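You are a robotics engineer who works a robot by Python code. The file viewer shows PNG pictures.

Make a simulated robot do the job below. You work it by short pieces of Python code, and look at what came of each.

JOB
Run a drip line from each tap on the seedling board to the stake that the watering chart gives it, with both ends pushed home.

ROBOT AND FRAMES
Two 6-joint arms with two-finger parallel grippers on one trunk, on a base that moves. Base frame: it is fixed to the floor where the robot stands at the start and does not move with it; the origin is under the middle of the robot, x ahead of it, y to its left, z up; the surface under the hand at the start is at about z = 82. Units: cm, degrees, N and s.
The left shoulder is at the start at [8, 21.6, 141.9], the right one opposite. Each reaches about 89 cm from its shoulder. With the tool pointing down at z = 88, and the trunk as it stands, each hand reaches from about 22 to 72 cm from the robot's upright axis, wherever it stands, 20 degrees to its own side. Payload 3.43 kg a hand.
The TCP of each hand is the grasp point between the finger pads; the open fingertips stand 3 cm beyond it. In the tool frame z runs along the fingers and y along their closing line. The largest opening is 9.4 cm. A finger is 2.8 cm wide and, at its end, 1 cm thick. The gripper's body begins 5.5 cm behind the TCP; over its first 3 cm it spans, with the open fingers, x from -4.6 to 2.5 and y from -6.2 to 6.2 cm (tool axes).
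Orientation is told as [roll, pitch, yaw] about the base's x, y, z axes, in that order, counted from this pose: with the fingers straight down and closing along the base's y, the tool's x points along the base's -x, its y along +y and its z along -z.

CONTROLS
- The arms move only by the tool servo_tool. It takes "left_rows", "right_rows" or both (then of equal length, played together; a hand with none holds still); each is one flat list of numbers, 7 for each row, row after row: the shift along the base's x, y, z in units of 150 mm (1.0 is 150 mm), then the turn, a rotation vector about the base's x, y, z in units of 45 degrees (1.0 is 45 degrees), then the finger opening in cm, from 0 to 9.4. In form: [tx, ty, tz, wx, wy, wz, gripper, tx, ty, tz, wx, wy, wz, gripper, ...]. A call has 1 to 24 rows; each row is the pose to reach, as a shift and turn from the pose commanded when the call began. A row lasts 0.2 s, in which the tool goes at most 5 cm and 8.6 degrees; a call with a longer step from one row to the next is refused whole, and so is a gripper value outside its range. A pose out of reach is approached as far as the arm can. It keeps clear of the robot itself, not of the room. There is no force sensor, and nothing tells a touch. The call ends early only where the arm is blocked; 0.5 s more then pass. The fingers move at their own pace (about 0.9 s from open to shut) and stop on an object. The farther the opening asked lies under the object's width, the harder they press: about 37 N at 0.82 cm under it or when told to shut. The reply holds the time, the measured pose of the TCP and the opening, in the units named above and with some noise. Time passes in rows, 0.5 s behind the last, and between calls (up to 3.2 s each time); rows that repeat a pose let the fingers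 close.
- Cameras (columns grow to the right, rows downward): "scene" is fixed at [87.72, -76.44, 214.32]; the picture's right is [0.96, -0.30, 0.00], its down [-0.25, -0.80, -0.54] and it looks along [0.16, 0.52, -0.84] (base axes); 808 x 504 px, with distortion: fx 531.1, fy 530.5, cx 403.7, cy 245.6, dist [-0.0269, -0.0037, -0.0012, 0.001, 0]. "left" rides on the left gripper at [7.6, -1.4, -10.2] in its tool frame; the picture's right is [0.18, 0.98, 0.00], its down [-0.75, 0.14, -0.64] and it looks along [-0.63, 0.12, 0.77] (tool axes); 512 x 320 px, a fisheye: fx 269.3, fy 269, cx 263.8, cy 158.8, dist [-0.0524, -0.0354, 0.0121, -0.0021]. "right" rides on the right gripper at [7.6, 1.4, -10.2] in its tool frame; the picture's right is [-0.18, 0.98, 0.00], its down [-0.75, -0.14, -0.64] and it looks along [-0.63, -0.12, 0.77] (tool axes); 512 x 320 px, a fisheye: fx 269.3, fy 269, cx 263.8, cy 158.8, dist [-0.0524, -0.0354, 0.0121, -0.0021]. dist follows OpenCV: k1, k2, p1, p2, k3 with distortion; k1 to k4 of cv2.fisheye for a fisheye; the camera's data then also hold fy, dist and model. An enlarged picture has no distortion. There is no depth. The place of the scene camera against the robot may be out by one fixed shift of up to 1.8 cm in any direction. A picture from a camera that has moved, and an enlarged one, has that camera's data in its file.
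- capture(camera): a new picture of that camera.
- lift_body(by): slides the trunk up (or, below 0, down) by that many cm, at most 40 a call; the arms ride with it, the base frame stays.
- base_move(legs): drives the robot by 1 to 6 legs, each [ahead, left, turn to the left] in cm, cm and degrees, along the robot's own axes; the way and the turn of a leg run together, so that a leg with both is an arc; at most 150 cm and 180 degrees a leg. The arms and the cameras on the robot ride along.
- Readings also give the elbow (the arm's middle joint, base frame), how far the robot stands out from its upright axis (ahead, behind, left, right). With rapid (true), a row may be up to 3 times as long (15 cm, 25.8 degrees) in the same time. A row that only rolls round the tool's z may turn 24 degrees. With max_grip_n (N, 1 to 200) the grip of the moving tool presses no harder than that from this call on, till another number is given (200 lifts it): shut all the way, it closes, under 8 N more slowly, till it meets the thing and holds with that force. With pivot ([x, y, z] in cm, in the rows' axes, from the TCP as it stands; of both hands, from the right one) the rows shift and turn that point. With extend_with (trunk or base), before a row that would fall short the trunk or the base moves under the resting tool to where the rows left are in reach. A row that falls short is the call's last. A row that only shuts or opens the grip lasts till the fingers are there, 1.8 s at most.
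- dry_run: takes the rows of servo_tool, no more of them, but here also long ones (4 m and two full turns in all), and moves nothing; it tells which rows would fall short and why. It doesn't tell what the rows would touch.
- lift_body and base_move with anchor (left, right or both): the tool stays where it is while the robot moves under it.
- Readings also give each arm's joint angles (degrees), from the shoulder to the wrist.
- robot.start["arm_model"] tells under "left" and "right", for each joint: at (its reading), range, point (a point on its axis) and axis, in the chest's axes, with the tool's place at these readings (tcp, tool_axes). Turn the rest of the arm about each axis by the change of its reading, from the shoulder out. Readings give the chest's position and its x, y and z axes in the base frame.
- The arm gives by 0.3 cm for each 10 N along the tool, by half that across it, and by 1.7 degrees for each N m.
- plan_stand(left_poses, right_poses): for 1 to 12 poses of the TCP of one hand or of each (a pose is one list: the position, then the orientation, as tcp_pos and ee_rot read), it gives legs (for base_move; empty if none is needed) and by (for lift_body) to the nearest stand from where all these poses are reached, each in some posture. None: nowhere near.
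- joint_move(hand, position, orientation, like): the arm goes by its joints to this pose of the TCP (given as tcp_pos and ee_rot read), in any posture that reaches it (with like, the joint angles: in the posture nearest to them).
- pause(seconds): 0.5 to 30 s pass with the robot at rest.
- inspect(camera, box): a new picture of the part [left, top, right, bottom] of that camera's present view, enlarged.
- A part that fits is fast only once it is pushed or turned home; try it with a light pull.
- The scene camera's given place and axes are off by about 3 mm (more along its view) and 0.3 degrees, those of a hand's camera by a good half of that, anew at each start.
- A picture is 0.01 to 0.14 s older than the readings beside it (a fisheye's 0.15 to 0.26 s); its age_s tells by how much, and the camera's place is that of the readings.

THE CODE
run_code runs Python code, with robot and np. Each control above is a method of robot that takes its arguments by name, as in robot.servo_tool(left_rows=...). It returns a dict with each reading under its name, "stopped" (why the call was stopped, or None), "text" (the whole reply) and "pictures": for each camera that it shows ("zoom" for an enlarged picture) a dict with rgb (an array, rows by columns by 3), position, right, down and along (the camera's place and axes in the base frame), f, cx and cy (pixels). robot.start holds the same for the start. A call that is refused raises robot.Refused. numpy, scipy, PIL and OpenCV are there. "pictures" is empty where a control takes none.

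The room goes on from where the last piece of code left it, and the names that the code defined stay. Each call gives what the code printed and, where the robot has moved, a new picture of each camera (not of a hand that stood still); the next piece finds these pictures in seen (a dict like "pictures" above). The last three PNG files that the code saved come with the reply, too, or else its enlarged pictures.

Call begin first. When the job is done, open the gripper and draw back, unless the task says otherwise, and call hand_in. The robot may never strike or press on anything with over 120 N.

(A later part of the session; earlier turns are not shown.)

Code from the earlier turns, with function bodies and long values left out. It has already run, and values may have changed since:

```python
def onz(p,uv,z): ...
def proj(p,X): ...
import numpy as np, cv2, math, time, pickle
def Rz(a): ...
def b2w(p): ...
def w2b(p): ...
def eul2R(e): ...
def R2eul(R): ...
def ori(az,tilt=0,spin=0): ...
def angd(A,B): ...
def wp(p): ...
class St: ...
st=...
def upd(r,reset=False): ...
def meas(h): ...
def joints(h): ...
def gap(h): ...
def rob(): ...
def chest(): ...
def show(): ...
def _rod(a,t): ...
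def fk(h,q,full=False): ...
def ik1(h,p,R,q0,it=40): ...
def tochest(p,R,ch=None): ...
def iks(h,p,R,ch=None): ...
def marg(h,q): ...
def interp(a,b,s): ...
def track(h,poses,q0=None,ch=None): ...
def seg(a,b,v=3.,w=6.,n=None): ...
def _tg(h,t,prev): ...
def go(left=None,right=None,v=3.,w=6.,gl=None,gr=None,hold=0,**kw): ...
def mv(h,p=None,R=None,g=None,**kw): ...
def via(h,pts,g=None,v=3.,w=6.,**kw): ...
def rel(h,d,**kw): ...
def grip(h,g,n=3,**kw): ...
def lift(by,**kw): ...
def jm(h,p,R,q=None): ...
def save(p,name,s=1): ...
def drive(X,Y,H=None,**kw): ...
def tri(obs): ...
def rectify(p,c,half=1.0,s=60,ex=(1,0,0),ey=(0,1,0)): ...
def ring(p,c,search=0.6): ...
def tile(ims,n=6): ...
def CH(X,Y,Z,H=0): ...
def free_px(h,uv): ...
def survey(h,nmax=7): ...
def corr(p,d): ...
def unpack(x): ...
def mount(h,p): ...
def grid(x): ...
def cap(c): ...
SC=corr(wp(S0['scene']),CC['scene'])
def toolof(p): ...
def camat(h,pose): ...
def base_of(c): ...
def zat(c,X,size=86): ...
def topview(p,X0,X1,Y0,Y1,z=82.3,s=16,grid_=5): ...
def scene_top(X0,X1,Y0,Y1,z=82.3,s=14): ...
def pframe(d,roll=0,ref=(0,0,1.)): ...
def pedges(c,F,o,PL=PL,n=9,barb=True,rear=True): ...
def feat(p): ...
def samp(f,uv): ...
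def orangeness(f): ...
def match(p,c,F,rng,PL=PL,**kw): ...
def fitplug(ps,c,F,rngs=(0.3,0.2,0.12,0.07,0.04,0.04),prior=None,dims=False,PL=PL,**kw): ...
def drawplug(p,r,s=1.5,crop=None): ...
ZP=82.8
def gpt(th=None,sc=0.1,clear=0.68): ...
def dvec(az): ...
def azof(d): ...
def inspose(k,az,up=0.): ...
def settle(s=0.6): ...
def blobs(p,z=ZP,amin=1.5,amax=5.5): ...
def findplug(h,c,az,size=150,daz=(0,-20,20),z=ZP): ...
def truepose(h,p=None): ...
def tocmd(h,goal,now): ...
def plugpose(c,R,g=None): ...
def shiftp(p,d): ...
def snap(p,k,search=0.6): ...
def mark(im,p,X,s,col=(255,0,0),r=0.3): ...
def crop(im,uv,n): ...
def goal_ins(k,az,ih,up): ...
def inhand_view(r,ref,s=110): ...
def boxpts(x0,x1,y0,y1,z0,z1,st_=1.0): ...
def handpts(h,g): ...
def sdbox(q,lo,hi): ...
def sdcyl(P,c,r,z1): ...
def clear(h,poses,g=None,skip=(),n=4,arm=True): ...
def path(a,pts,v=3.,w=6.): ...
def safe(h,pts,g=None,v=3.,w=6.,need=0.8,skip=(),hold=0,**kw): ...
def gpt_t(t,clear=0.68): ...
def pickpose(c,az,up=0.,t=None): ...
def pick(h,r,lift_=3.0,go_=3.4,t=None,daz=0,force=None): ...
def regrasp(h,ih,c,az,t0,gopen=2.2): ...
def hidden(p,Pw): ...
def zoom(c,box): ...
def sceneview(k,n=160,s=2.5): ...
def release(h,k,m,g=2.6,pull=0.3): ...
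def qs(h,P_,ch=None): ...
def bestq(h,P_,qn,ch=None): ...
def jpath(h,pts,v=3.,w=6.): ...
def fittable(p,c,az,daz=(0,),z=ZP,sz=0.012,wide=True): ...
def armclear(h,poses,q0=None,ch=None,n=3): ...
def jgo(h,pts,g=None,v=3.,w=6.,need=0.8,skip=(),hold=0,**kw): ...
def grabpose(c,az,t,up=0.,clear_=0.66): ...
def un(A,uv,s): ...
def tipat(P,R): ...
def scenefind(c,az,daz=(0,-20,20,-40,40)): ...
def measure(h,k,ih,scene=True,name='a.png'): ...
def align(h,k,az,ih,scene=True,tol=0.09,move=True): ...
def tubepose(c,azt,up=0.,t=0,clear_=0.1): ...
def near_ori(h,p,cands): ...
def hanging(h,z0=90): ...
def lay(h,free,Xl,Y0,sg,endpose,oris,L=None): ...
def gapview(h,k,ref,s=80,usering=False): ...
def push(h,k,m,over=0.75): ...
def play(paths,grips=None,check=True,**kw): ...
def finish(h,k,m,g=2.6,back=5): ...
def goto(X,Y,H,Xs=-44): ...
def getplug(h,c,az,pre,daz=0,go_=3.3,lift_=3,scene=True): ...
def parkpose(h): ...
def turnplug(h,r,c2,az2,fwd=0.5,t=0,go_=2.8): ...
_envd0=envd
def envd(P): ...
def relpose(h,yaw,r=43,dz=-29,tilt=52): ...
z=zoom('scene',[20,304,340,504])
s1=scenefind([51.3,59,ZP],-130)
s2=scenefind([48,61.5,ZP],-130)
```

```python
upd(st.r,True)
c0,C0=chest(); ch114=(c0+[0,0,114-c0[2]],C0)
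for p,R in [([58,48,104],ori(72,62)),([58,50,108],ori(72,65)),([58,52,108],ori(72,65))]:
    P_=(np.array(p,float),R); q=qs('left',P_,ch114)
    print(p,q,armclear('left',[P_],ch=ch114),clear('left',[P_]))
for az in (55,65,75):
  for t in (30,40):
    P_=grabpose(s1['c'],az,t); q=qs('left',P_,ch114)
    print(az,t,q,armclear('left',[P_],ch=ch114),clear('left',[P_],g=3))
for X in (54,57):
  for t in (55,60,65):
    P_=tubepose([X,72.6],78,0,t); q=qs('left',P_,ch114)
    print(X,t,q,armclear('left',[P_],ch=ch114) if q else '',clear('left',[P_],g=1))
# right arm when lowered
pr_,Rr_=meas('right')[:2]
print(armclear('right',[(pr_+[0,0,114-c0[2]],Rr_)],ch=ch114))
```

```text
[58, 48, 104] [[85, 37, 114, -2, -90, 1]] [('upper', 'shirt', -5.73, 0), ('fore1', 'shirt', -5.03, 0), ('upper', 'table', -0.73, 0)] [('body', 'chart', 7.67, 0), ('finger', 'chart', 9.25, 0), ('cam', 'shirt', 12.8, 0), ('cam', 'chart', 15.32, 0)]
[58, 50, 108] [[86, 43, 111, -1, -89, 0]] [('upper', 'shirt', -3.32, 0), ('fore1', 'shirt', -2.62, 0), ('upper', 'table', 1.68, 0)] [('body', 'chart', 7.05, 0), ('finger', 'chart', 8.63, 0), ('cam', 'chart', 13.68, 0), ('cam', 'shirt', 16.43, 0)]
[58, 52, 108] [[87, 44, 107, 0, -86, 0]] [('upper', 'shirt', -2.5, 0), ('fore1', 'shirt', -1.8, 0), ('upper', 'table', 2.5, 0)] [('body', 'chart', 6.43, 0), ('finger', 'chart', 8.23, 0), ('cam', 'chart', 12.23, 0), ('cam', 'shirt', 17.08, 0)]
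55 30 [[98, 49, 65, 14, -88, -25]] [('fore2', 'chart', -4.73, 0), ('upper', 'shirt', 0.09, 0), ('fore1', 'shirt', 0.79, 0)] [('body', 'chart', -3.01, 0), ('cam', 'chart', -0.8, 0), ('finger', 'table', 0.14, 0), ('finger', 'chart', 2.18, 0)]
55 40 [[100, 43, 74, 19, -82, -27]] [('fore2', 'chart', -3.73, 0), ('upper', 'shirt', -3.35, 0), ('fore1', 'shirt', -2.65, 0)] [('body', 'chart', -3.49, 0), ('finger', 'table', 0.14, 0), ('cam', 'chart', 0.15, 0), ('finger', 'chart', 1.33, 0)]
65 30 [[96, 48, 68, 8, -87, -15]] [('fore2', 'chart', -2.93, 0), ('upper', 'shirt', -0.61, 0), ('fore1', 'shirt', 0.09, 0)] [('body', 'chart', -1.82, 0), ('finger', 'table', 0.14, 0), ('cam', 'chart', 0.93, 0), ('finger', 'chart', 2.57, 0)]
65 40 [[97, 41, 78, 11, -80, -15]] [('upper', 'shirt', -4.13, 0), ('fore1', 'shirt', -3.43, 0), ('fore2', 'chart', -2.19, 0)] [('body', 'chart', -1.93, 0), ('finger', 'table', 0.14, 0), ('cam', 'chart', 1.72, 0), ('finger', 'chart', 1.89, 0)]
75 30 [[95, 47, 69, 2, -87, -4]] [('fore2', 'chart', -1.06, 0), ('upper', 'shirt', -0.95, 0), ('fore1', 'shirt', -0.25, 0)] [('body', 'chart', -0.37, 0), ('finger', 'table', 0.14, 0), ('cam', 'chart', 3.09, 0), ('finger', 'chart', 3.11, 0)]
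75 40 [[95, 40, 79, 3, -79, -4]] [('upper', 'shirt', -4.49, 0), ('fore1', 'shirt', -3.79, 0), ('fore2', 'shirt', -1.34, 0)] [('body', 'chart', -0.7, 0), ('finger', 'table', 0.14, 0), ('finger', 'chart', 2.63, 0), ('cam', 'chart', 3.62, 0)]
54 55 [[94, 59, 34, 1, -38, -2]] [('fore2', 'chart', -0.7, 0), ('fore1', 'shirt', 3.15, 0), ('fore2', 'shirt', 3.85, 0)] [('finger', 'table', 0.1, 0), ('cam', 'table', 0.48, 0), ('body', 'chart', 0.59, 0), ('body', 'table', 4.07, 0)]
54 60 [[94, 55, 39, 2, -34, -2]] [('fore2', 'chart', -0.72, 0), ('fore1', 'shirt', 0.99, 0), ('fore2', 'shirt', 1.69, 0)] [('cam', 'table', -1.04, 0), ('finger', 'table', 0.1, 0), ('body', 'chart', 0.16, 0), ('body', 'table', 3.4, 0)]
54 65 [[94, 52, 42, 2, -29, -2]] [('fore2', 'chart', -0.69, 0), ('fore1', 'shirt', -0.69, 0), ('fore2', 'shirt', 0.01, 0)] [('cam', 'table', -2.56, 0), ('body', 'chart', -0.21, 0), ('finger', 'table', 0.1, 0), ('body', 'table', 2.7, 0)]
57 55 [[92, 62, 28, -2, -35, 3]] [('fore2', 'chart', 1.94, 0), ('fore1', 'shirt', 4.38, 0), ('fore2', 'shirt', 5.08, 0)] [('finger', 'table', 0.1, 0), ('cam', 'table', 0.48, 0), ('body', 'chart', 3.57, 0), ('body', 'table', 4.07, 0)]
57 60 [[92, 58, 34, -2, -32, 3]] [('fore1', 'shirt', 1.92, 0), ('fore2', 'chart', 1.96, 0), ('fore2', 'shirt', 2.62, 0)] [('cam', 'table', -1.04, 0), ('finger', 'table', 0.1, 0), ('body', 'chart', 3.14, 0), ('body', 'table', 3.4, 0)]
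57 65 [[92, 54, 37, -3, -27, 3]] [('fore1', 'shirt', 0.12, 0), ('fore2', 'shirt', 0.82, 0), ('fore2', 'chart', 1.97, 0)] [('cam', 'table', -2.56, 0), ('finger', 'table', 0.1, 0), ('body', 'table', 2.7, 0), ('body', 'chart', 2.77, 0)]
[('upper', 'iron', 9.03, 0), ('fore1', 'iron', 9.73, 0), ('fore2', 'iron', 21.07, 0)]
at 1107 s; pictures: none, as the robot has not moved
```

```python
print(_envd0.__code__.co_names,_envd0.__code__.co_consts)
for P_ in ([50,50,90],[50,50,105],[50,60,90],[50,72,90],[50,85,90],[40,40,90],[40,40,110],[40,60,120]):
    print(P_, np.round(envd(np.array([P_],float))['chart'],2))
jgo('left',[(np.array([58,36,118.]),ori(85,55))]); settle(); show()
L1=cap('left'); save(L1,'a.png',1.6)
```

```text
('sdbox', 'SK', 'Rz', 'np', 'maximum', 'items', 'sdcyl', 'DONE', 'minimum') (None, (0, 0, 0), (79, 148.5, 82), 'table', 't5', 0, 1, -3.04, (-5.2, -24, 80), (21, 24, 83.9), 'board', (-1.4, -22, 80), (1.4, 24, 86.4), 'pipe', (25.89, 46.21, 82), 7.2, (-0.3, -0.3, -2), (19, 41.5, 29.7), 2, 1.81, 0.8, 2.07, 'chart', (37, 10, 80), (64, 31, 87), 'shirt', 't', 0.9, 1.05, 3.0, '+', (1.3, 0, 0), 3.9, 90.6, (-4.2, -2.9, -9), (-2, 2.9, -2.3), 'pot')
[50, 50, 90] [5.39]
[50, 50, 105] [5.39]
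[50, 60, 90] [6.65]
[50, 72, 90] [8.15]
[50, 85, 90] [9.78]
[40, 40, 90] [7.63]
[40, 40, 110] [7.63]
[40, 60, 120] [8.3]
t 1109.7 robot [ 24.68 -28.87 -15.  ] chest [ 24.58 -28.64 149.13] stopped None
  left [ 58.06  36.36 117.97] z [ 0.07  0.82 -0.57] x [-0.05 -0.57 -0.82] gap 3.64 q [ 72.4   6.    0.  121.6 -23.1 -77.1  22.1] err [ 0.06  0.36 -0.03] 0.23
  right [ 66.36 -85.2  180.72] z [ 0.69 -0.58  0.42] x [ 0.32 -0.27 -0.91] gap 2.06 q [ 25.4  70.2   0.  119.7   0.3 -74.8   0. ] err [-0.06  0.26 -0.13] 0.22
at 1110 s; pictures: scene, left, a.png
```

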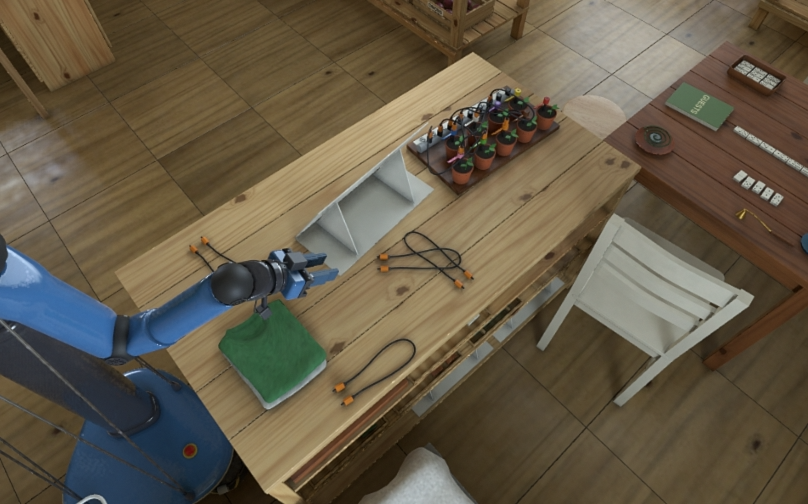

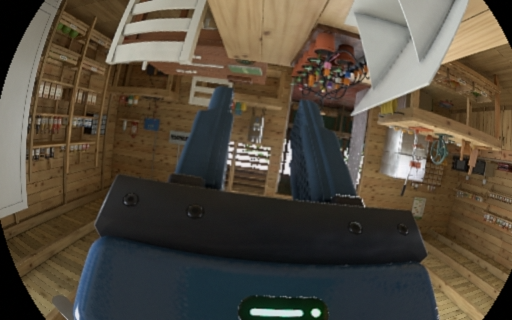

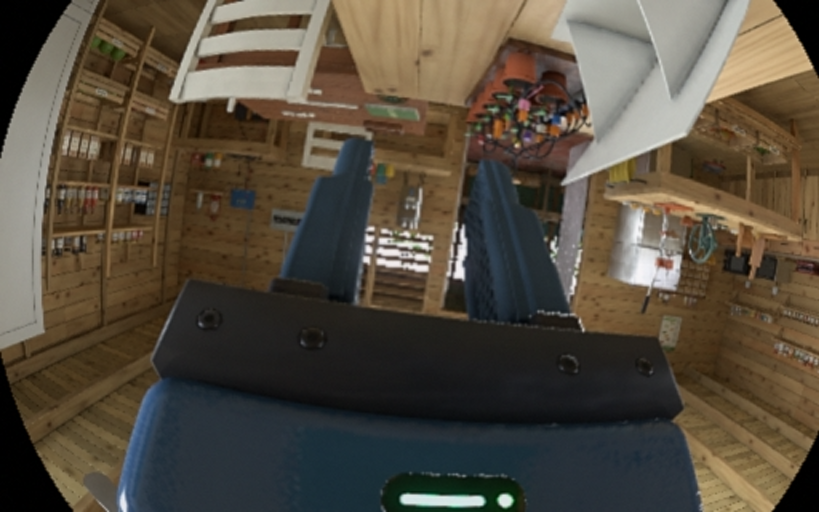

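```python
Zs=zoom('scene',[280,110,460,290]); save(Zs,'a.png',1); print(Zs['rgb'].shape)
Zl=zoom('left',[335,0,485,130]); save(Zl,'b.png',1); print(Zl['rgb'].shape)
```

```text
(507, 808, 3)
(512, 512, 3)
at 1110 s; pictures: a.png, b.png
```

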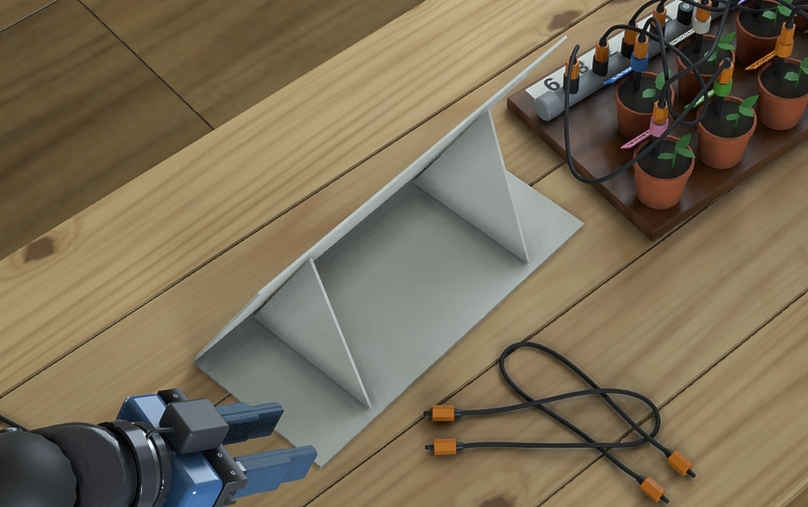

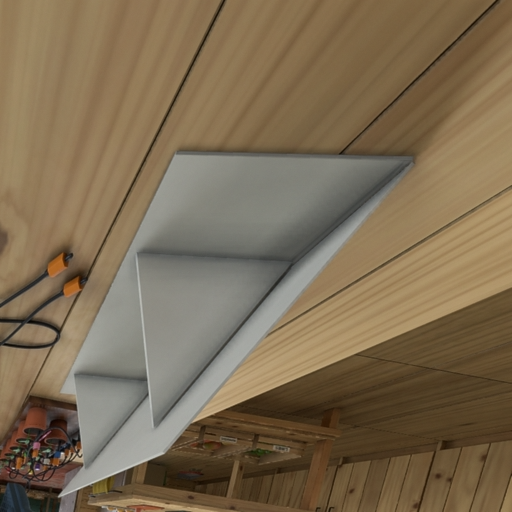

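```python
for nm,a,b in [('top near',(259,293),(163,453)),('top far',(566,37),(58,496)),('gus top',(313,260),(155,427)),('gus bot',(370,407),(137,253)),('foot',(195,361),(413,158)),('plate',(321,465),(176,152)),('gus2 top',(489,111),(85,467))]:
    print(nm,tri([(Zs,a),(Zl,b)]))
```

```text
top near (array([ 40.44,  47.76, 108.5 ]), [0.05, 0.05])
top far (array([ 35.42,  89.54, 108.22]), [0.02, 0.02])
gus top (array([ 36.47,  55.87, 102.45]), [0.26, 0.26])
gus bot (array([42.34, 56.5 , 82.21]), [0.03, 0.03])
foot (array([25.26, 46.34, 81.76]), [0.04, 0.04])
plate (array([44.28, 48.49, 81.85]), [0.03, 0.03])
gus2 top (array([ 33.39,  81.06, 102.04]), [0.02, 0.02])
at 1110 s; pictures: none, as the robot has not moved
```

```python
from scipy.spatial import ConvexHull
_hv=np.array([[25.0,46.2,81],[20.0,88.1,81],[40.6,47.7,108.8],[35.6,89.6,108.6],[40.0,47.6,109],[35.0,89.5,108.8],[42.5,56.3,81],[39.5,81.9,81],[42.5,56.3,82.5],[39.5,81.9,82.5],[25.0,46.2,82.5],[20.0,88.1,82.5]])
_heq=ConvexHull(_hv).equations
def envd(P):
    D=_envd0(P); D['iron']=np.minimum(sdbox(P,[46.5,-160,84],[82,-40,90]),sdbox(P,[54,-42,84],[81,-27.5,87.5]))
    P=np.asarray(P,float)
    hull=(P@_heq[:,:3].T+_heq[:,3]).max(-1)-0.3
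    Q=(P-np.array([25.3,46.3,82]))@Rz(7.0)
    D['chart']=np.maximum(D['chart'],np.minimum(hull,sdbox(Q,[-0.3,-0.3,-2],[19.5,42.3,0.4])))
    return D
c0,C0=chest()
for Z in (122,126,130):
  ch=(c0+[0,0,Z-c0[2]],C0)
  for az in (55,65,75):
    for t in (35,45):
        P_=grabpose(s1['c'],az,t); q=qs('left',P_,ch)
        if q: print(Z,az,t,q,[x[:3] for x in armclear('left',[P_],ch=ch)],[x[:3] for x in clear('left',[P_],g=3) if x[:2]!=('finger','table')])
```

```text
122 55 35 [[99, 42, 64, 17, -75, -29]] [('fore2', 'chart', -2.06), ('fore1', 'shirt', 3.98), ('upper', 'shirt', 4.15)] [('body', 'chart', -1.35), ('finger', 'chart', 3.26), ('cam', 'chart', 3.45)]
122 55 45 [[101, 36, 70, 23, -67, -32]] [('fore2', 'chart', -0.68), ('fore1', 'shirt', 1.45), ('upper', 'shirt', 1.59)] [('body', 'chart', -0.84), ('finger', 'chart', 2.61), ('cam', 'chart', 3.1)]
122 65 35 [[97, 40, 67, 10, -73, -17]] [('fore2', 'chart', 0.13), ('upper', 'shirt', 3.34), ('fore1', 'shirt', 3.44)] [('body', 'chart', 0.79), ('finger', 'chart', 3.77), ('cam', 'chart', 5.28)]
122 65 45 [[98, 34, 73, 14, -64, -19]] [('upper', 'shirt', 0.73), ('fore1', 'shirt', 0.89), ('fore2', 'shirt', 1.59)] [('body', 'chart', 0.78), ('cam', 'table', 3.27), ('finger', 'chart', 3.3)]
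122 75 35 [[95, 39, 69, 3, -73, -5]] [('fore2', 'chart', 2.41), ('upper', 'shirt', 2.97), ('fore1', 'shirt', 3.2)] [('body', 'chart', 2.37), ('finger', 'chart', 4.45), ('cam', 'table', 5.69)]
122 75 45 [[95, 33, 75, 4, -63, -5]] [('upper', 'shirt', 0.33), ('fore1', 'shirt', 0.63), ('fore2', 'shirt', 1.33)] [('body', 'chart', 2.38), ('cam', 'table', 3.27), ('finger', 'chart', 4.32)]
126 55 35 [[99, 41, 58, 17, -68, -31]] [('fore2', 'chart', -2.06), ('fore1', 'shirt', 6.38), ('fore2', 'shirt', 7.08)] [('body', 'chart', -1.35), ('finger', 'chart', 3.26), ('cam', 'chart', 3.45)]
126 55 45 [[101, 35, 64, 24, -61, -35]] [('fore2', 'chart', -0.69), ('fore1', 'shirt', 3.9), ('fore2', 'shirt', 4.6)] [('body', 'chart', -0.84), ('finger', 'chart', 2.61), ('cam', 'chart', 3.1)]
126 65 35 [[97, 39, 62, 11, -67, -18]] [('fore2', 'chart', 0.13), ('fore1', 'shirt', 5.79), ('fore2', 'shirt', 6.49)] [('body', 'chart', 0.79), ('finger', 'chart', 3.77), ('cam', 'chart', 5.28)]
126 65 45 [[98, 33, 68, 15, -58, -21]] [('fore2', 'chart', 1.69), ('fore1', 'shirt', 3.28), ('fore2', 'shirt', 3.98)] [('body', 'chart', 0.78), ('cam', 'table', 3.27), ('finger', 'chart', 3.3)]
126 75 35 [[95, 38, 63, 3, -66, -5]] [('fore2', 'chart', 2.41), ('fore1', 'shirt', 5.54), ('fore2', 'shirt', 6.24)] [('body', 'chart', 2.37), ('finger', 'chart', 4.45), ('cam', 'table', 5.69)]
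126 75 45 [[95, 32, 70, 4, -57, -6]] [('fore1', 'shirt', 3.01), ('fore2', 'shirt', 3.71), ('fore2', 'chart', 3.8)] [('body', 'chart', 2.38), ('cam', 'table', 3.27), ('finger', 'chart', 4.32)]
130 55 35 [[99, 41, 50, 19, -61, -34]] [('fore2', 'chart', -2.06), ('fore1', 'shirt', 9.15), ('fore2', 'shirt', 9.85)] [('body', 'chart', -1.35), ('finger', 'chart', 3.26), ('cam', 'chart', 3.45)]
130 55 45 [[101, 35, 56, 26, -54, -39]] [('fore2', 'chart', -0.69), ('fore1', 'shirt', 6.65), ('fore2', 'shirt', 7.35)] [('body', 'chart', -0.84), ('finger', 'chart', 2.61), ('cam', 'chart', 3.1)]
130 65 35 [[97, 39, 54, 11, -60, -20]] [('fore2', 'chart', 0.13), ('fore1', 'shirt', 8.47), ('fore2', 'shirt', 9.17)] [('body', 'chart', 0.79), ('finger', 'chart', 3.77), ('cam', 'chart', 5.28)]
130 65 45 [[98, 33, 61, 16, -51, -23]] [('fore2', 'chart', 1.7), ('fore1', 'shirt', 5.95), ('fore2', 'shirt', 6.65)] [('body', 'chart', 0.78), ('cam', 'table', 3.27), ('finger', 'chart', 3.3)]
130 75 35 [[95, 38, 56, 3, -59, -6]] [('fore2', 'chart', 2.41), ('fore1', 'shirt', 8.17), ('fore2', 'shirt', 8.87)] [('body', 'chart', 2.37), ('finger', 'chart', 4.45), ('cam', 'table', 5.69)]
130 75 45 [[95, 32, 63, 5, -49, -7]] [('fore2', 'chart', 3.8), ('fore1', 'shirt', 5.64), ('fore2', 'shirt', 6.34)] [('body', 'chart', 2.38), ('cam', 'table', 3.27), ('finger', 'chart', 4.32)]
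at 1110 s; pictures: none, as the robot has not moved
```

```python
print([j['range'] for j in robot.start['arm_model']['left']['joints']] if 'joints' in robot.start['arm_model']['left'] else robot.start['arm_model']['left'])
jgo('left',[(np.array([56,50,121.]),ori(78,45))],g=3.2)
c0,C0=chest(); d=128-c0[2]
p_,R_=meas('left')[:2]
print(armclear('left',[(p_+[0,0,d],R_)],ch=(c0+[0,0,d],C0)),clear('left',[(p_+[0,0,d],R_)]))
lift(d); settle(); upd(st.r,True)
jgo('left',[grabpose(s1['c'],78,42,4)],g=3.2,hold=2); settle(); show()
```

```text
{'at': [-6.76, 12.31, 0.0, 96.46, 0.0, -108.77, 6.76], 'range': [[-107.0, 107.0], [-66.0, 124.0], [0.0, 0.0], [2.0, 147.0], [-164.0, 164.0], [-115.0, 115.0], [-172.0, 172.0]], 'point': [[7.96, 21.57, 10.21], [7.97, 21.57, 0.02], [10.27, 21.29, -10.6], [19.24, 20.23, -34.6], [29.98, 18.96, -34.83], [50.28, 16.55, -27.87], [50.28, 16.55, -34.87]], 'axis': [[-0.0002, 0.0, 1.0], [-0.1177, -0.9931, 0.0], [0.0, 0.0, 0.0], [-0.1177, -0.9931, 0.0], [-0.9402, 0.1114, -0.322], [-0.1177, -0.9931, 0.0], [-0.0003, 0.0, 1.0]], 'slides': [False, False, False, False, False, False, False], 'tcp': [50.28, 16.55, -48.37], 'tool_axes': [[-1.0, 0.0, -0.0003], [0.0, 1.0, 0.0], [0.0003, 0.0, -1.0]]}
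[('upper', 'shirt', 4.88, 0), ('fore1', 'shirt', 5.58, 0), ('fore2', 'shirt', 9.47, 0)] [('body', 'chart', 9.12, 0), ('finger', 'chart', 10.86, 0), ('cam', 'shirt', 13.6, 0), ('cam', 'chart', 14.32, 0)]
t 1118.2 robot [ 24.69 -28.86 -15.  ] chest [ 24.63 -28.64 127.81] stopped None
  left [51.16 57.57 89.27] z [ 0.14  0.66 -0.74] x [-0.15 -0.73 -0.67] gap 3.25 q [ 94.   34.1   0.   70.8   0.7 -62.8  -0.9] err [ 0.1   0.09 -0.04] 0.22
  right [ 66.43 -85.22 159.66] z [ 0.69 -0.58  0.42] x [ 0.32 -0.27 -0.91] gap 2.06 q [ 25.4  70.1   0.  119.8   0.3 -74.8   0. ] err [ 0.02 -0.01 -0.06] 0.0
at 1118 s; pictures: scene, right, left
```

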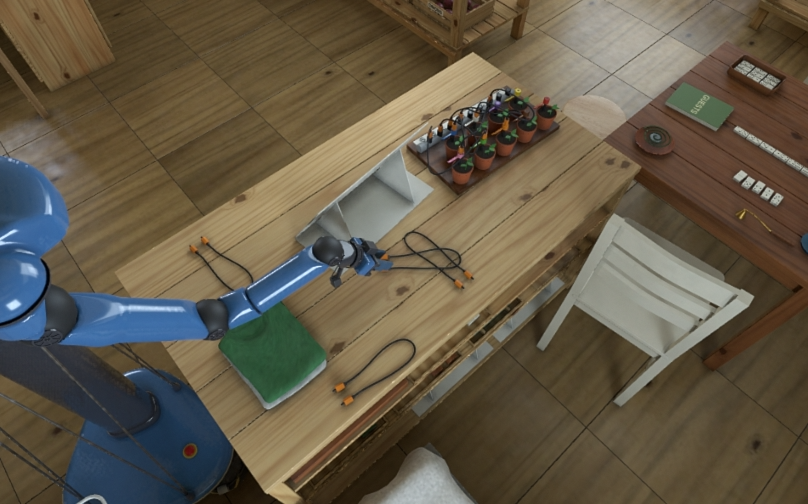

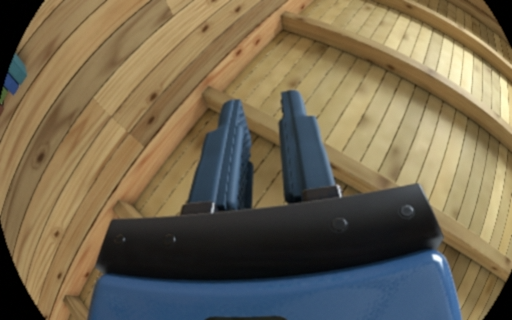

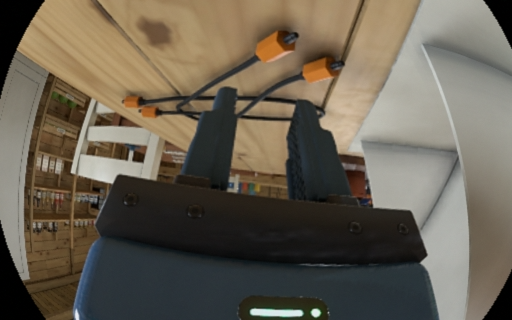

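```python
r=findplug('left',np.array(s1['c'],float),s1['az'],daz=(0,)); print(r['c'],r['az'],r['q'])
cF=r['c'].copy(); cF[2]=ZP
save(drawplug(r['p'],r,1),'a.png')
tp=truepose('left'); print(tp[0]-meas('left')[0])
if r['q']>0.35 and np.linalg.norm(cF-s1['c'])<1.0:
    g_=tocmd('left',grabpose(cF,78,42,0.1),tp)
    mv('left',g_[0],g_[1],v=1.5,hold=1)
    grip('left',0,n=1); settle(0.5)
    rel('left',[0.5,-1,4],v=1.5); settle(); show()
```

```text
plug [51.21 58.95 82.78] az -128.3 dz 0.02 q 0.51
[51.21 58.95 82.78] -128.26341992985164 0.5103700554708798
[0. 0. 0.]
t 1122.6 robot [ 24.69 -28.86 -15.  ] chest [ 24.63 -28.63 127.81] stopped None
  left [51.08 56.29 89.38] z [ 0.14  0.66 -0.74] x [-0.16 -0.72 -0.67] gap 1.26 q [ 93.8  31.9   0.   74.7   0.9 -64.5  -1.2] err [-0.21 -0.01 -0.06] 0.22
  right [ 66.32 -85.18 159.68] z [ 0.69 -0.58  0.42] x [ 0.32 -0.27 -0.91] gap 2.06 q [ 25.4  70.1   0.  119.8   0.3 -74.8   0. ] err [-0.1   0.03 -0.04] 0.0
at 1123 s; pictures: scene, left, a.png
```

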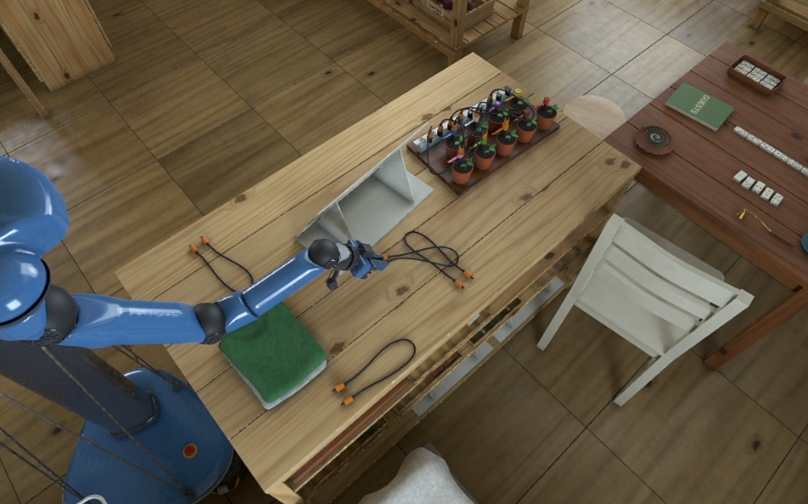

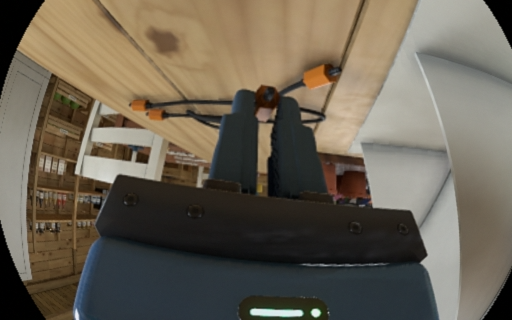

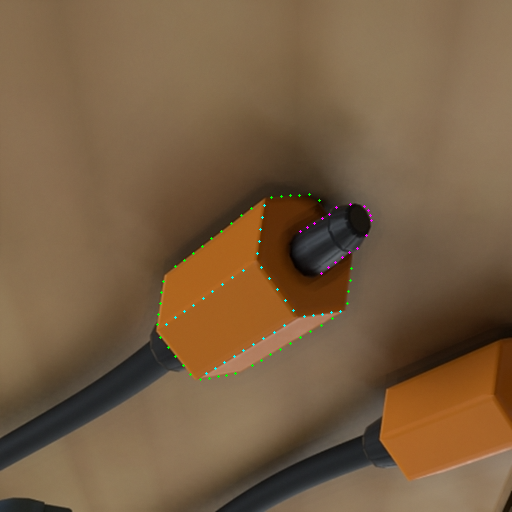

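```python
jgo('left',[(np.array([57,56,99.]),ori(75,45))],v=2)
lift(149-chest()[0][2]); settle(); upd(st.r,True)
S=cap('scene'); save(zoom('scene',[300,170,520,330]),'a.png')
jgo('left',[(np.array([59,52,130.]),ori(72,60)),(np.array([60,46,140.]),ori(68,75))],v=2); settle(1.5); show()
save(zoom('scene',[240,150,520,350]),'b.png')
```

```text
t 1133.5 robot [ 24.69 -28.86 -15.  ] chest [ 24.54 -28.72 148.89] stopped None
  left [ 60.05  46.13 140.06] z [ 0.37  0.89 -0.26] x [-0.1  -0.24 -0.97] gap 1.26 q [ 83.8  30.5   0.  120.1   1.  -75.7  -0.4] err [0.05 0.13 0.06] 0.25
  right [ 66.49 -85.07 180.96] z [ 0.69 -0.58  0.42] x [ 0.32 -0.27 -0.91] gap 2.06 q [ 25.4  70.4   0.  119.5   0.3 -74.8   0. ] err [-0.01  0.    0.03] 0.0
at 1134 s; pictures: scene, right, left, a.png, b.png
```

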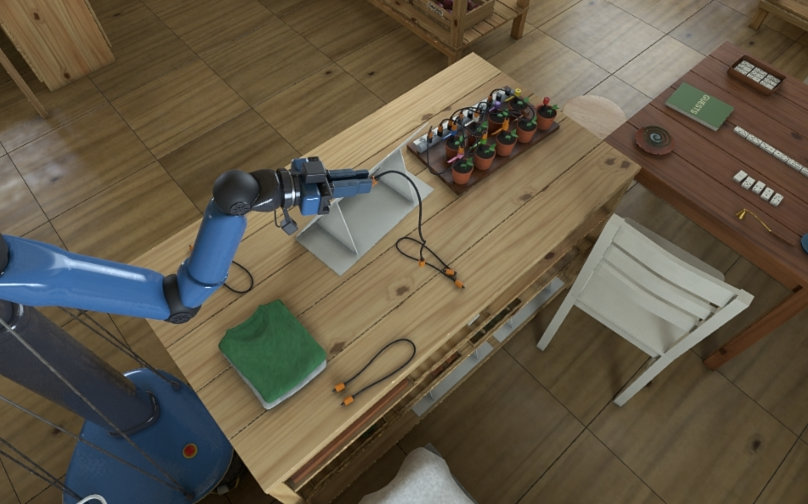

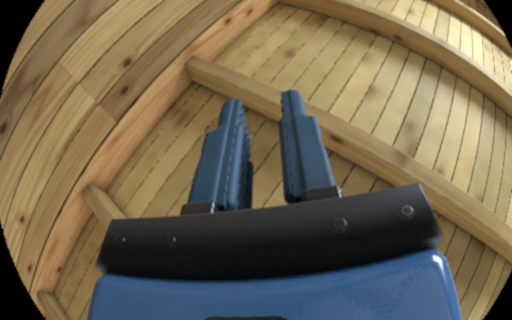

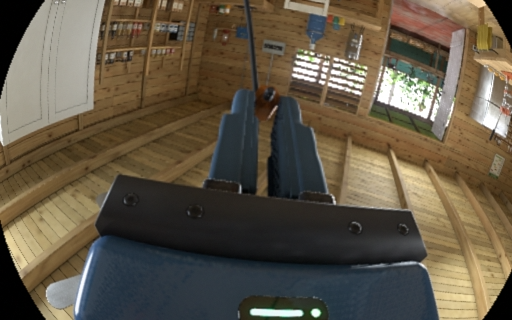

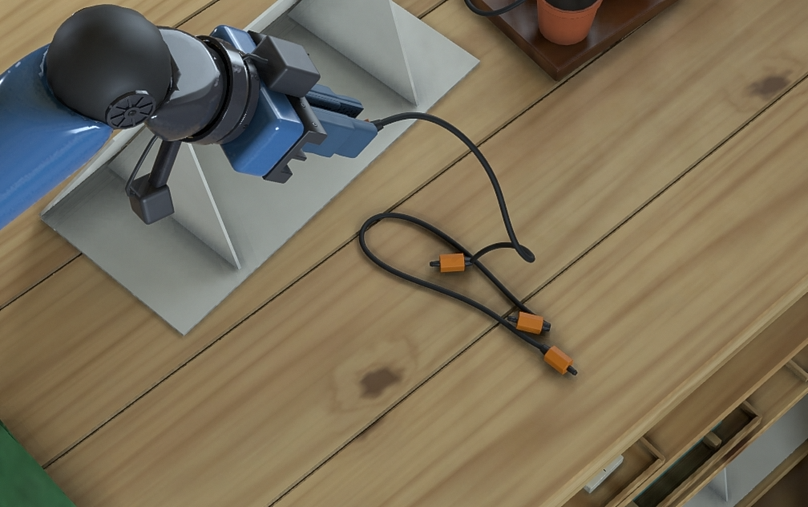

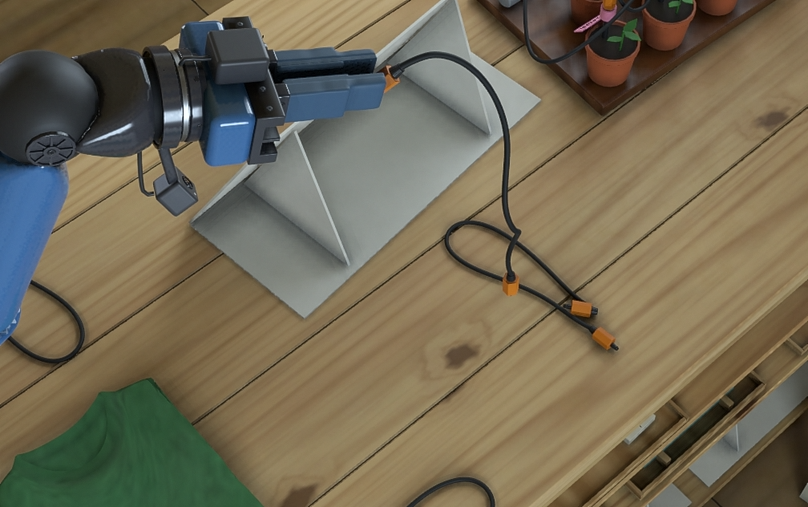

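```python
import linecache
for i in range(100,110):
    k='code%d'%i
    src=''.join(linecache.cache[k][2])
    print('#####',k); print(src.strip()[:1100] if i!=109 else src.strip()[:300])
import re
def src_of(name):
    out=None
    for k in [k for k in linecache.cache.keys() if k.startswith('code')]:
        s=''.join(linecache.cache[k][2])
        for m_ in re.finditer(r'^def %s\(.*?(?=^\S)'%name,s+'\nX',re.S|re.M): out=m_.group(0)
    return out
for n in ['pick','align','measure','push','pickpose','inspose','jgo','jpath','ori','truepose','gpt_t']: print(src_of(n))
```

```text
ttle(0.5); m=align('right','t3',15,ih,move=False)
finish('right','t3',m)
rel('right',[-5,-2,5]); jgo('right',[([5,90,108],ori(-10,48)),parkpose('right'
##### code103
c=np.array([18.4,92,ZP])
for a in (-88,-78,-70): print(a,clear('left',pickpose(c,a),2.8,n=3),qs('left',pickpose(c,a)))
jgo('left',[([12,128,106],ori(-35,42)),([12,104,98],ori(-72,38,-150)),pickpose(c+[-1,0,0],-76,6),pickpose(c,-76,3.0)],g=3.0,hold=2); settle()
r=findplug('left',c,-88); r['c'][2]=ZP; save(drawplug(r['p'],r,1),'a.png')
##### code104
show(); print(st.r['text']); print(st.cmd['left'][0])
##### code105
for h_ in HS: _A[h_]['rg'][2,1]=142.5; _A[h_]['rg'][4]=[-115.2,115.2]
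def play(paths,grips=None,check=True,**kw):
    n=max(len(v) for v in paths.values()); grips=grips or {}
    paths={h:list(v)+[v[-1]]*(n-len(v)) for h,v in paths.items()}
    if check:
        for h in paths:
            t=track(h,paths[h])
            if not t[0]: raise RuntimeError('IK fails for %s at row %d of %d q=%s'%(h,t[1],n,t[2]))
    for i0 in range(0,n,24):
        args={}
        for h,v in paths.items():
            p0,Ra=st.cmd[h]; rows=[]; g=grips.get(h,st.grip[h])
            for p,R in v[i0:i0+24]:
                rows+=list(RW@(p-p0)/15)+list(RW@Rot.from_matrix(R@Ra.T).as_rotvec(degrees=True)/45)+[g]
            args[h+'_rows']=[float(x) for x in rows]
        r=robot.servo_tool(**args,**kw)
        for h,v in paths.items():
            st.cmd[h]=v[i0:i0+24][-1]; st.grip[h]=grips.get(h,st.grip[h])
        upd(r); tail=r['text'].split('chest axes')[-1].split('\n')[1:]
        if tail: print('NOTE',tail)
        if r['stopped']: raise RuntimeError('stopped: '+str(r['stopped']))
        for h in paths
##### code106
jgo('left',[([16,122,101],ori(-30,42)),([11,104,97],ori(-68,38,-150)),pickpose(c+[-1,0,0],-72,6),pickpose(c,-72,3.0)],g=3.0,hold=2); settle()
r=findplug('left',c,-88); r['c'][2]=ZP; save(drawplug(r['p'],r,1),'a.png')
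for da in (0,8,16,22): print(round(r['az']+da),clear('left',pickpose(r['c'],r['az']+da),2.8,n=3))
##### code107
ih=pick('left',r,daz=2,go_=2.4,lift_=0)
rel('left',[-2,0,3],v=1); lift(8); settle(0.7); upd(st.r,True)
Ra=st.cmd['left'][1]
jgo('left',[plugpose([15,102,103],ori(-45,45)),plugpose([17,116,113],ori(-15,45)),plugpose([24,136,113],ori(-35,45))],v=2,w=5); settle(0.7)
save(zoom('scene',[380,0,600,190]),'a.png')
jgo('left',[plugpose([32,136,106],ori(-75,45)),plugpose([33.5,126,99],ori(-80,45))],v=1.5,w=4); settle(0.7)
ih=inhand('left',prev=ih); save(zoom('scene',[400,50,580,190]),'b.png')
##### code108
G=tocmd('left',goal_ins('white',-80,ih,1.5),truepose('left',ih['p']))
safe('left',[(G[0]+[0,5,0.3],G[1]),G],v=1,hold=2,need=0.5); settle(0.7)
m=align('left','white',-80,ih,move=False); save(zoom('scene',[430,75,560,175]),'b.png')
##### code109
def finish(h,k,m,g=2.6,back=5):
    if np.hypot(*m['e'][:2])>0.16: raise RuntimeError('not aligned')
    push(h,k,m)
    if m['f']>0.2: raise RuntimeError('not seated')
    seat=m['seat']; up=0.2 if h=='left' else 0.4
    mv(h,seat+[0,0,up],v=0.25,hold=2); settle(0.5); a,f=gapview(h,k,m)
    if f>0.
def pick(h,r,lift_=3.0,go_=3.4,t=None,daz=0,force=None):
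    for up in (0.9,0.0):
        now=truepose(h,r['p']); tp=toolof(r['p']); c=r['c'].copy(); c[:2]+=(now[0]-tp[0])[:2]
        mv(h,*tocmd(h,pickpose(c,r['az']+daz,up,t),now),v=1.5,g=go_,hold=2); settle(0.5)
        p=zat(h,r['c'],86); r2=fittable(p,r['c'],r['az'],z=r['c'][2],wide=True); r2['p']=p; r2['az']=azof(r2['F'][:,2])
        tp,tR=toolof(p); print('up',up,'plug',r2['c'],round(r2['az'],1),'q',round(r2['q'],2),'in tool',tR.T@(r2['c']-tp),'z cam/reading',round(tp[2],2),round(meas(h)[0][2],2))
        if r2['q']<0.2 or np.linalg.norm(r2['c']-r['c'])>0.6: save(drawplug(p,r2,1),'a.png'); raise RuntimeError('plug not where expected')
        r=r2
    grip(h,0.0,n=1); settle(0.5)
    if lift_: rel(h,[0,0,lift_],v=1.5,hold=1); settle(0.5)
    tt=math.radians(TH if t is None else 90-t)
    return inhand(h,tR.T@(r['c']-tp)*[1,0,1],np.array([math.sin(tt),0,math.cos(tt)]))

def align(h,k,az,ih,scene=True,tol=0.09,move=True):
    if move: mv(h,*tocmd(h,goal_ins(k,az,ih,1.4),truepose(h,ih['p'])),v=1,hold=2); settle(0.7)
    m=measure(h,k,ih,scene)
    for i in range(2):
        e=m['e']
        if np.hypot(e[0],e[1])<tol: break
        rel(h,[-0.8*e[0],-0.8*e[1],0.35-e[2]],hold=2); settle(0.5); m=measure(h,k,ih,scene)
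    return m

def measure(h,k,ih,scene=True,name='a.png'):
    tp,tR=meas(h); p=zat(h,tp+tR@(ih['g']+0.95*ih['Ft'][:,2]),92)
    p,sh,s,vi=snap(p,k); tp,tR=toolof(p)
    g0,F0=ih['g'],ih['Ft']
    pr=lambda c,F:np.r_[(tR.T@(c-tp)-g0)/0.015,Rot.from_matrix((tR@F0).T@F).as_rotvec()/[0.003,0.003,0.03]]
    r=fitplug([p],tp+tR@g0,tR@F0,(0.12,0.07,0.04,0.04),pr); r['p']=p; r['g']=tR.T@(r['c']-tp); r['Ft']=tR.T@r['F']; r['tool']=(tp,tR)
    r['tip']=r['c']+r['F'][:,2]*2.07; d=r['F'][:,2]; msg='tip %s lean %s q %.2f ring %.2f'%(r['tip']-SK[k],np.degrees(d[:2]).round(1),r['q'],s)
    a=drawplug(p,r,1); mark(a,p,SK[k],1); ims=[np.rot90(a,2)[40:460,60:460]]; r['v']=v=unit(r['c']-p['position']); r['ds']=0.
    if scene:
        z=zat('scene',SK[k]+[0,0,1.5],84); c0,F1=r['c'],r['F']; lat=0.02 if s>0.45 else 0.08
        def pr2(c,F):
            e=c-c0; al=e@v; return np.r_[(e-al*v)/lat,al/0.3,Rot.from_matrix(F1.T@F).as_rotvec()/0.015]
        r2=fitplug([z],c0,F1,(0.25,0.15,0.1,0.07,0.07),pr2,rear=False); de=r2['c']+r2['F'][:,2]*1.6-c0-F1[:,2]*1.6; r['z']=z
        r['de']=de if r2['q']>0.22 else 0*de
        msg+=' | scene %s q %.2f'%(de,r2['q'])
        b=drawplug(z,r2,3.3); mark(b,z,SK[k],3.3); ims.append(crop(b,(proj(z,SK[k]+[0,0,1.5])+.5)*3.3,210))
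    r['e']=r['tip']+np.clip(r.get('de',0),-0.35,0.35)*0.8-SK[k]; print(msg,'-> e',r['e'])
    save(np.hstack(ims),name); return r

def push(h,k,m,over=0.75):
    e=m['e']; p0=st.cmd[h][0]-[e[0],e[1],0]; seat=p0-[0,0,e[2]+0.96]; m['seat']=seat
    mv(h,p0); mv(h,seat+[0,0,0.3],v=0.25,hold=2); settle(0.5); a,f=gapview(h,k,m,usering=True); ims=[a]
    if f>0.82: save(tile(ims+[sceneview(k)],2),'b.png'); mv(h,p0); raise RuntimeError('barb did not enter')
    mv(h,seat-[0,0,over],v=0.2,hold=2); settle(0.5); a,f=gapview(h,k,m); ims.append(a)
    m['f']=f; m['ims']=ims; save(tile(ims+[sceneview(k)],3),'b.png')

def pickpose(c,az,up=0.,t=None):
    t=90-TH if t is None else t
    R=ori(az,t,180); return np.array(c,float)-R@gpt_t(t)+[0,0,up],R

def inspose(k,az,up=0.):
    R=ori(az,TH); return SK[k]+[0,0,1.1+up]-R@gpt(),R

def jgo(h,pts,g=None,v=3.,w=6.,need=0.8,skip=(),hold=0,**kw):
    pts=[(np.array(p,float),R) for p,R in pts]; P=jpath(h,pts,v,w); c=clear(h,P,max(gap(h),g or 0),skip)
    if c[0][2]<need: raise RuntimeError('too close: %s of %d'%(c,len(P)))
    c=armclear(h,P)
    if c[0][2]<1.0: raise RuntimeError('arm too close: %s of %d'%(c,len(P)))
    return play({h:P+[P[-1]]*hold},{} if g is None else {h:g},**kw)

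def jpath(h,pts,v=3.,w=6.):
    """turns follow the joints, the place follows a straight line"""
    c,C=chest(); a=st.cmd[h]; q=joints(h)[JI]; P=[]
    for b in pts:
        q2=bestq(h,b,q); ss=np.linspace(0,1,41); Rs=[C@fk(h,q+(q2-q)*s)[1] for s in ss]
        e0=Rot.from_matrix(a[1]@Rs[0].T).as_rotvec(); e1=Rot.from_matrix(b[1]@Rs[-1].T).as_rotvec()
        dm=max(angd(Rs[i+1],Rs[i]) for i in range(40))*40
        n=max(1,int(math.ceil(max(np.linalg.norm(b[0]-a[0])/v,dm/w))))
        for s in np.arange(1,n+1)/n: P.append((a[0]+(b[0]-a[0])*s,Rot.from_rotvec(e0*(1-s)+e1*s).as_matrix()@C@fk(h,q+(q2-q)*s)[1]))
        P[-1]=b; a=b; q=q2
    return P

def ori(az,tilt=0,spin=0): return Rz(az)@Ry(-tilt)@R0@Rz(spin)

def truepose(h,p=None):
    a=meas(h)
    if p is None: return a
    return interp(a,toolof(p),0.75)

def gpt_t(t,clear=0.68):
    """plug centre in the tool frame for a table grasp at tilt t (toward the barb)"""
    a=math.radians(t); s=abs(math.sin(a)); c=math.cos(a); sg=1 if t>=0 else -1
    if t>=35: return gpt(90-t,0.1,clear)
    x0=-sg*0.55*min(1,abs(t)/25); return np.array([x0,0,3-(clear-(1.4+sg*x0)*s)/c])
at 1134 s; pictures: none, as the robot has not moved
```

```python
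p_,_=relpose('left',60,54,-10,75)
jgo('left',[(p_,ori(45,75,0)),(p_,ori(45,75,120))],v=2,w=6); settle(1.5)
save(zoom('scene',[200,200,500,420]),'a.png')
drive(24,-32.5); drive(-10,-33); settle(1); upd(st.r,True); show()
```

```text
t 1148.5 robot [ -9.92 -32.77 -14.8 ] chest [-10.23 -32.9  148.89] stopped None
  left [ 41.12  24.08 139.13] z [ 0.68  0.69 -0.26] x [-0.52  0.7   0.48] gap 1.26 q [  59.9   23.     0.   132.4    0.   -80.4 -119.9] err [0. 0. 0.] 0.0
  right [ 31.98 -89.39 180.91] z [ 0.69 -0.58  0.42] x [ 0.32 -0.27 -0.91] gap 2.06 q [ 25.4  70.4   0.  119.5   0.3 -74.8   0. ] err [0. 0. 0.] 0.0
at 1149 s; pictures: scene, right, left, a.png
```

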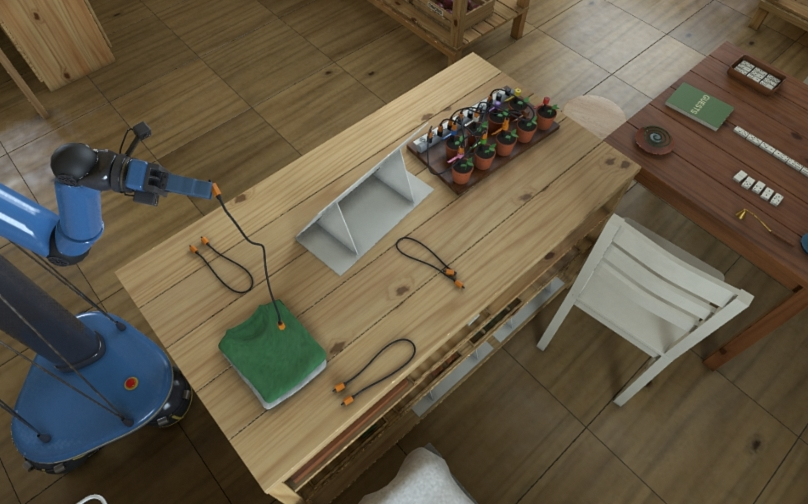

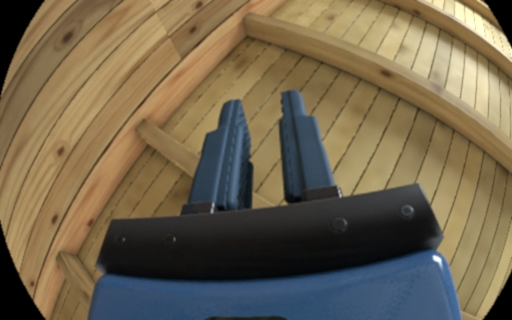

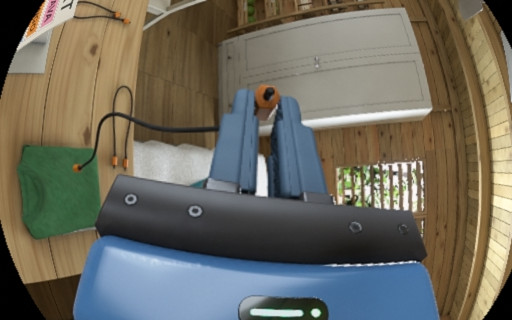

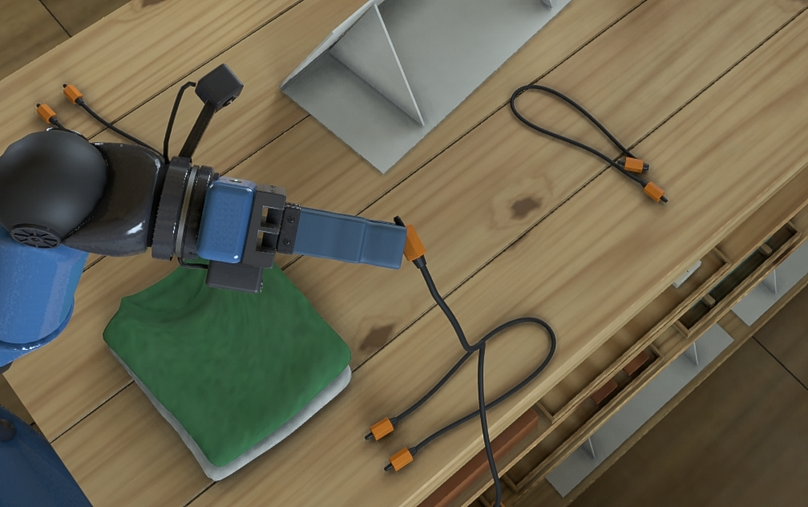

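```python
p=cap('left'); X,res_=tri([(p,(77,167)),(SC,(281,326))]); tp,tR=meas('left'); off=X-tp; print(X,res_,off); az_off=azof(tR[:,2])
drive(-44,-33); settle(1); upd(st.r,True)
jgo('left',[(relpose('left',20,54,-10,75)[0],ori(5,75,120)),(relpose('left',-25,54,-10,75)[0],ori(-40,75,120))],v=2,w=5)
drive(-44,20); settle(1); upd(st.r,True); show()
```

```text
[52.09 25.6  94.28] [0.25, 0.25] [ 10.97   1.52 -44.85]
t 1170.8 robot [-43.72  19.16 -14.9 ] chest [-43.77  19.22 148.91] stopped None
  left [ 11.     4.   139.09] z [ 0.74 -0.62 -0.26] x [0.66 0.58 0.48] gap 1.26 q [ -24.1   23.     0.   133.     1.5  -81.2 -120.7] err [0. 0. 0.] 0.0
  right [ -1.32 -37.07 180.9 ] z [ 0.7  -0.58  0.43] x [ 0.33 -0.27 -0.9 ] gap 2.06 q [ 25.4  70.4   0.  119.5   0.3 -74.8   0. ] err [0. 0. 0.] 0.0
at 1171 s; pictures: scene, right, left
```

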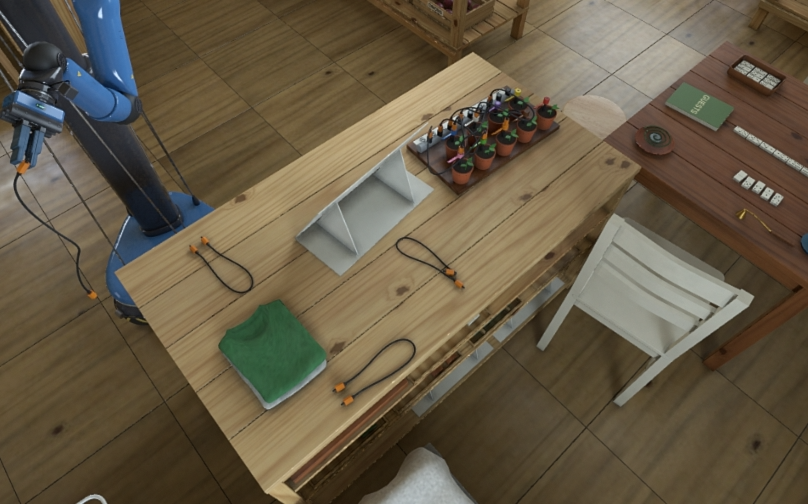

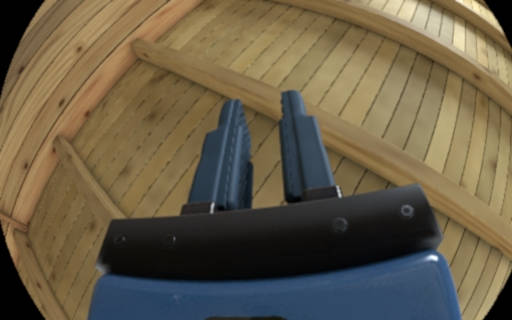

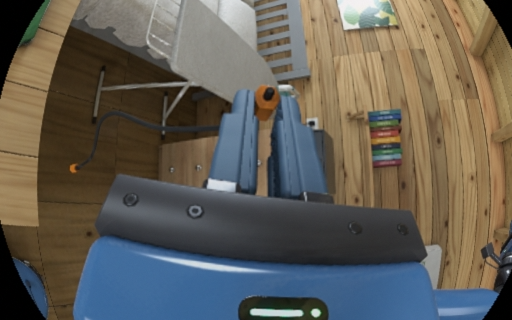

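```python
jgo('right',[relpose('right',-35,57,0,85),relpose('right',-55,48,-25,55)])
drive(-44,114); drive(rob()[0],rob()[1],-20); settle(2); upd(st.r,True); show()
p=cap('left'); S=cap('scene')
tp,tR=meas('left'); off2=Rz(azof(tR[:,2])-az_off)@off; print(tp+off2, proj(p,tp+off2),proj(SC,tp+off2))
```

```text
t 1188.5 robot [-44.01 116.09 -20.  ] chest [-43.89 115.81 148.89] stopped None
  left [  9.05  95.56 138.91] z [ 0.67 -0.69 -0.26] x [0.71 0.51 0.48] gap 1.26 q [ -24.1   23.     0.   133.     1.5  -81.2 -120.7] err [0. 0. 0.] 0.0
  right [-32.1   46.33 123.78] z [ 0.2  -0.79 -0.57] x [-0.15  0.56 -0.82] gap 2.06 q [ 56.    7.2   0.  133.2   0.6 -85.5  -0.6] err [0. 0. 0.] 0.0
[10.36 84.56 94.06] [ 76.61 166.72] [360.08 120.7 ]
at 1189 s; pictures: scene, right, left
```

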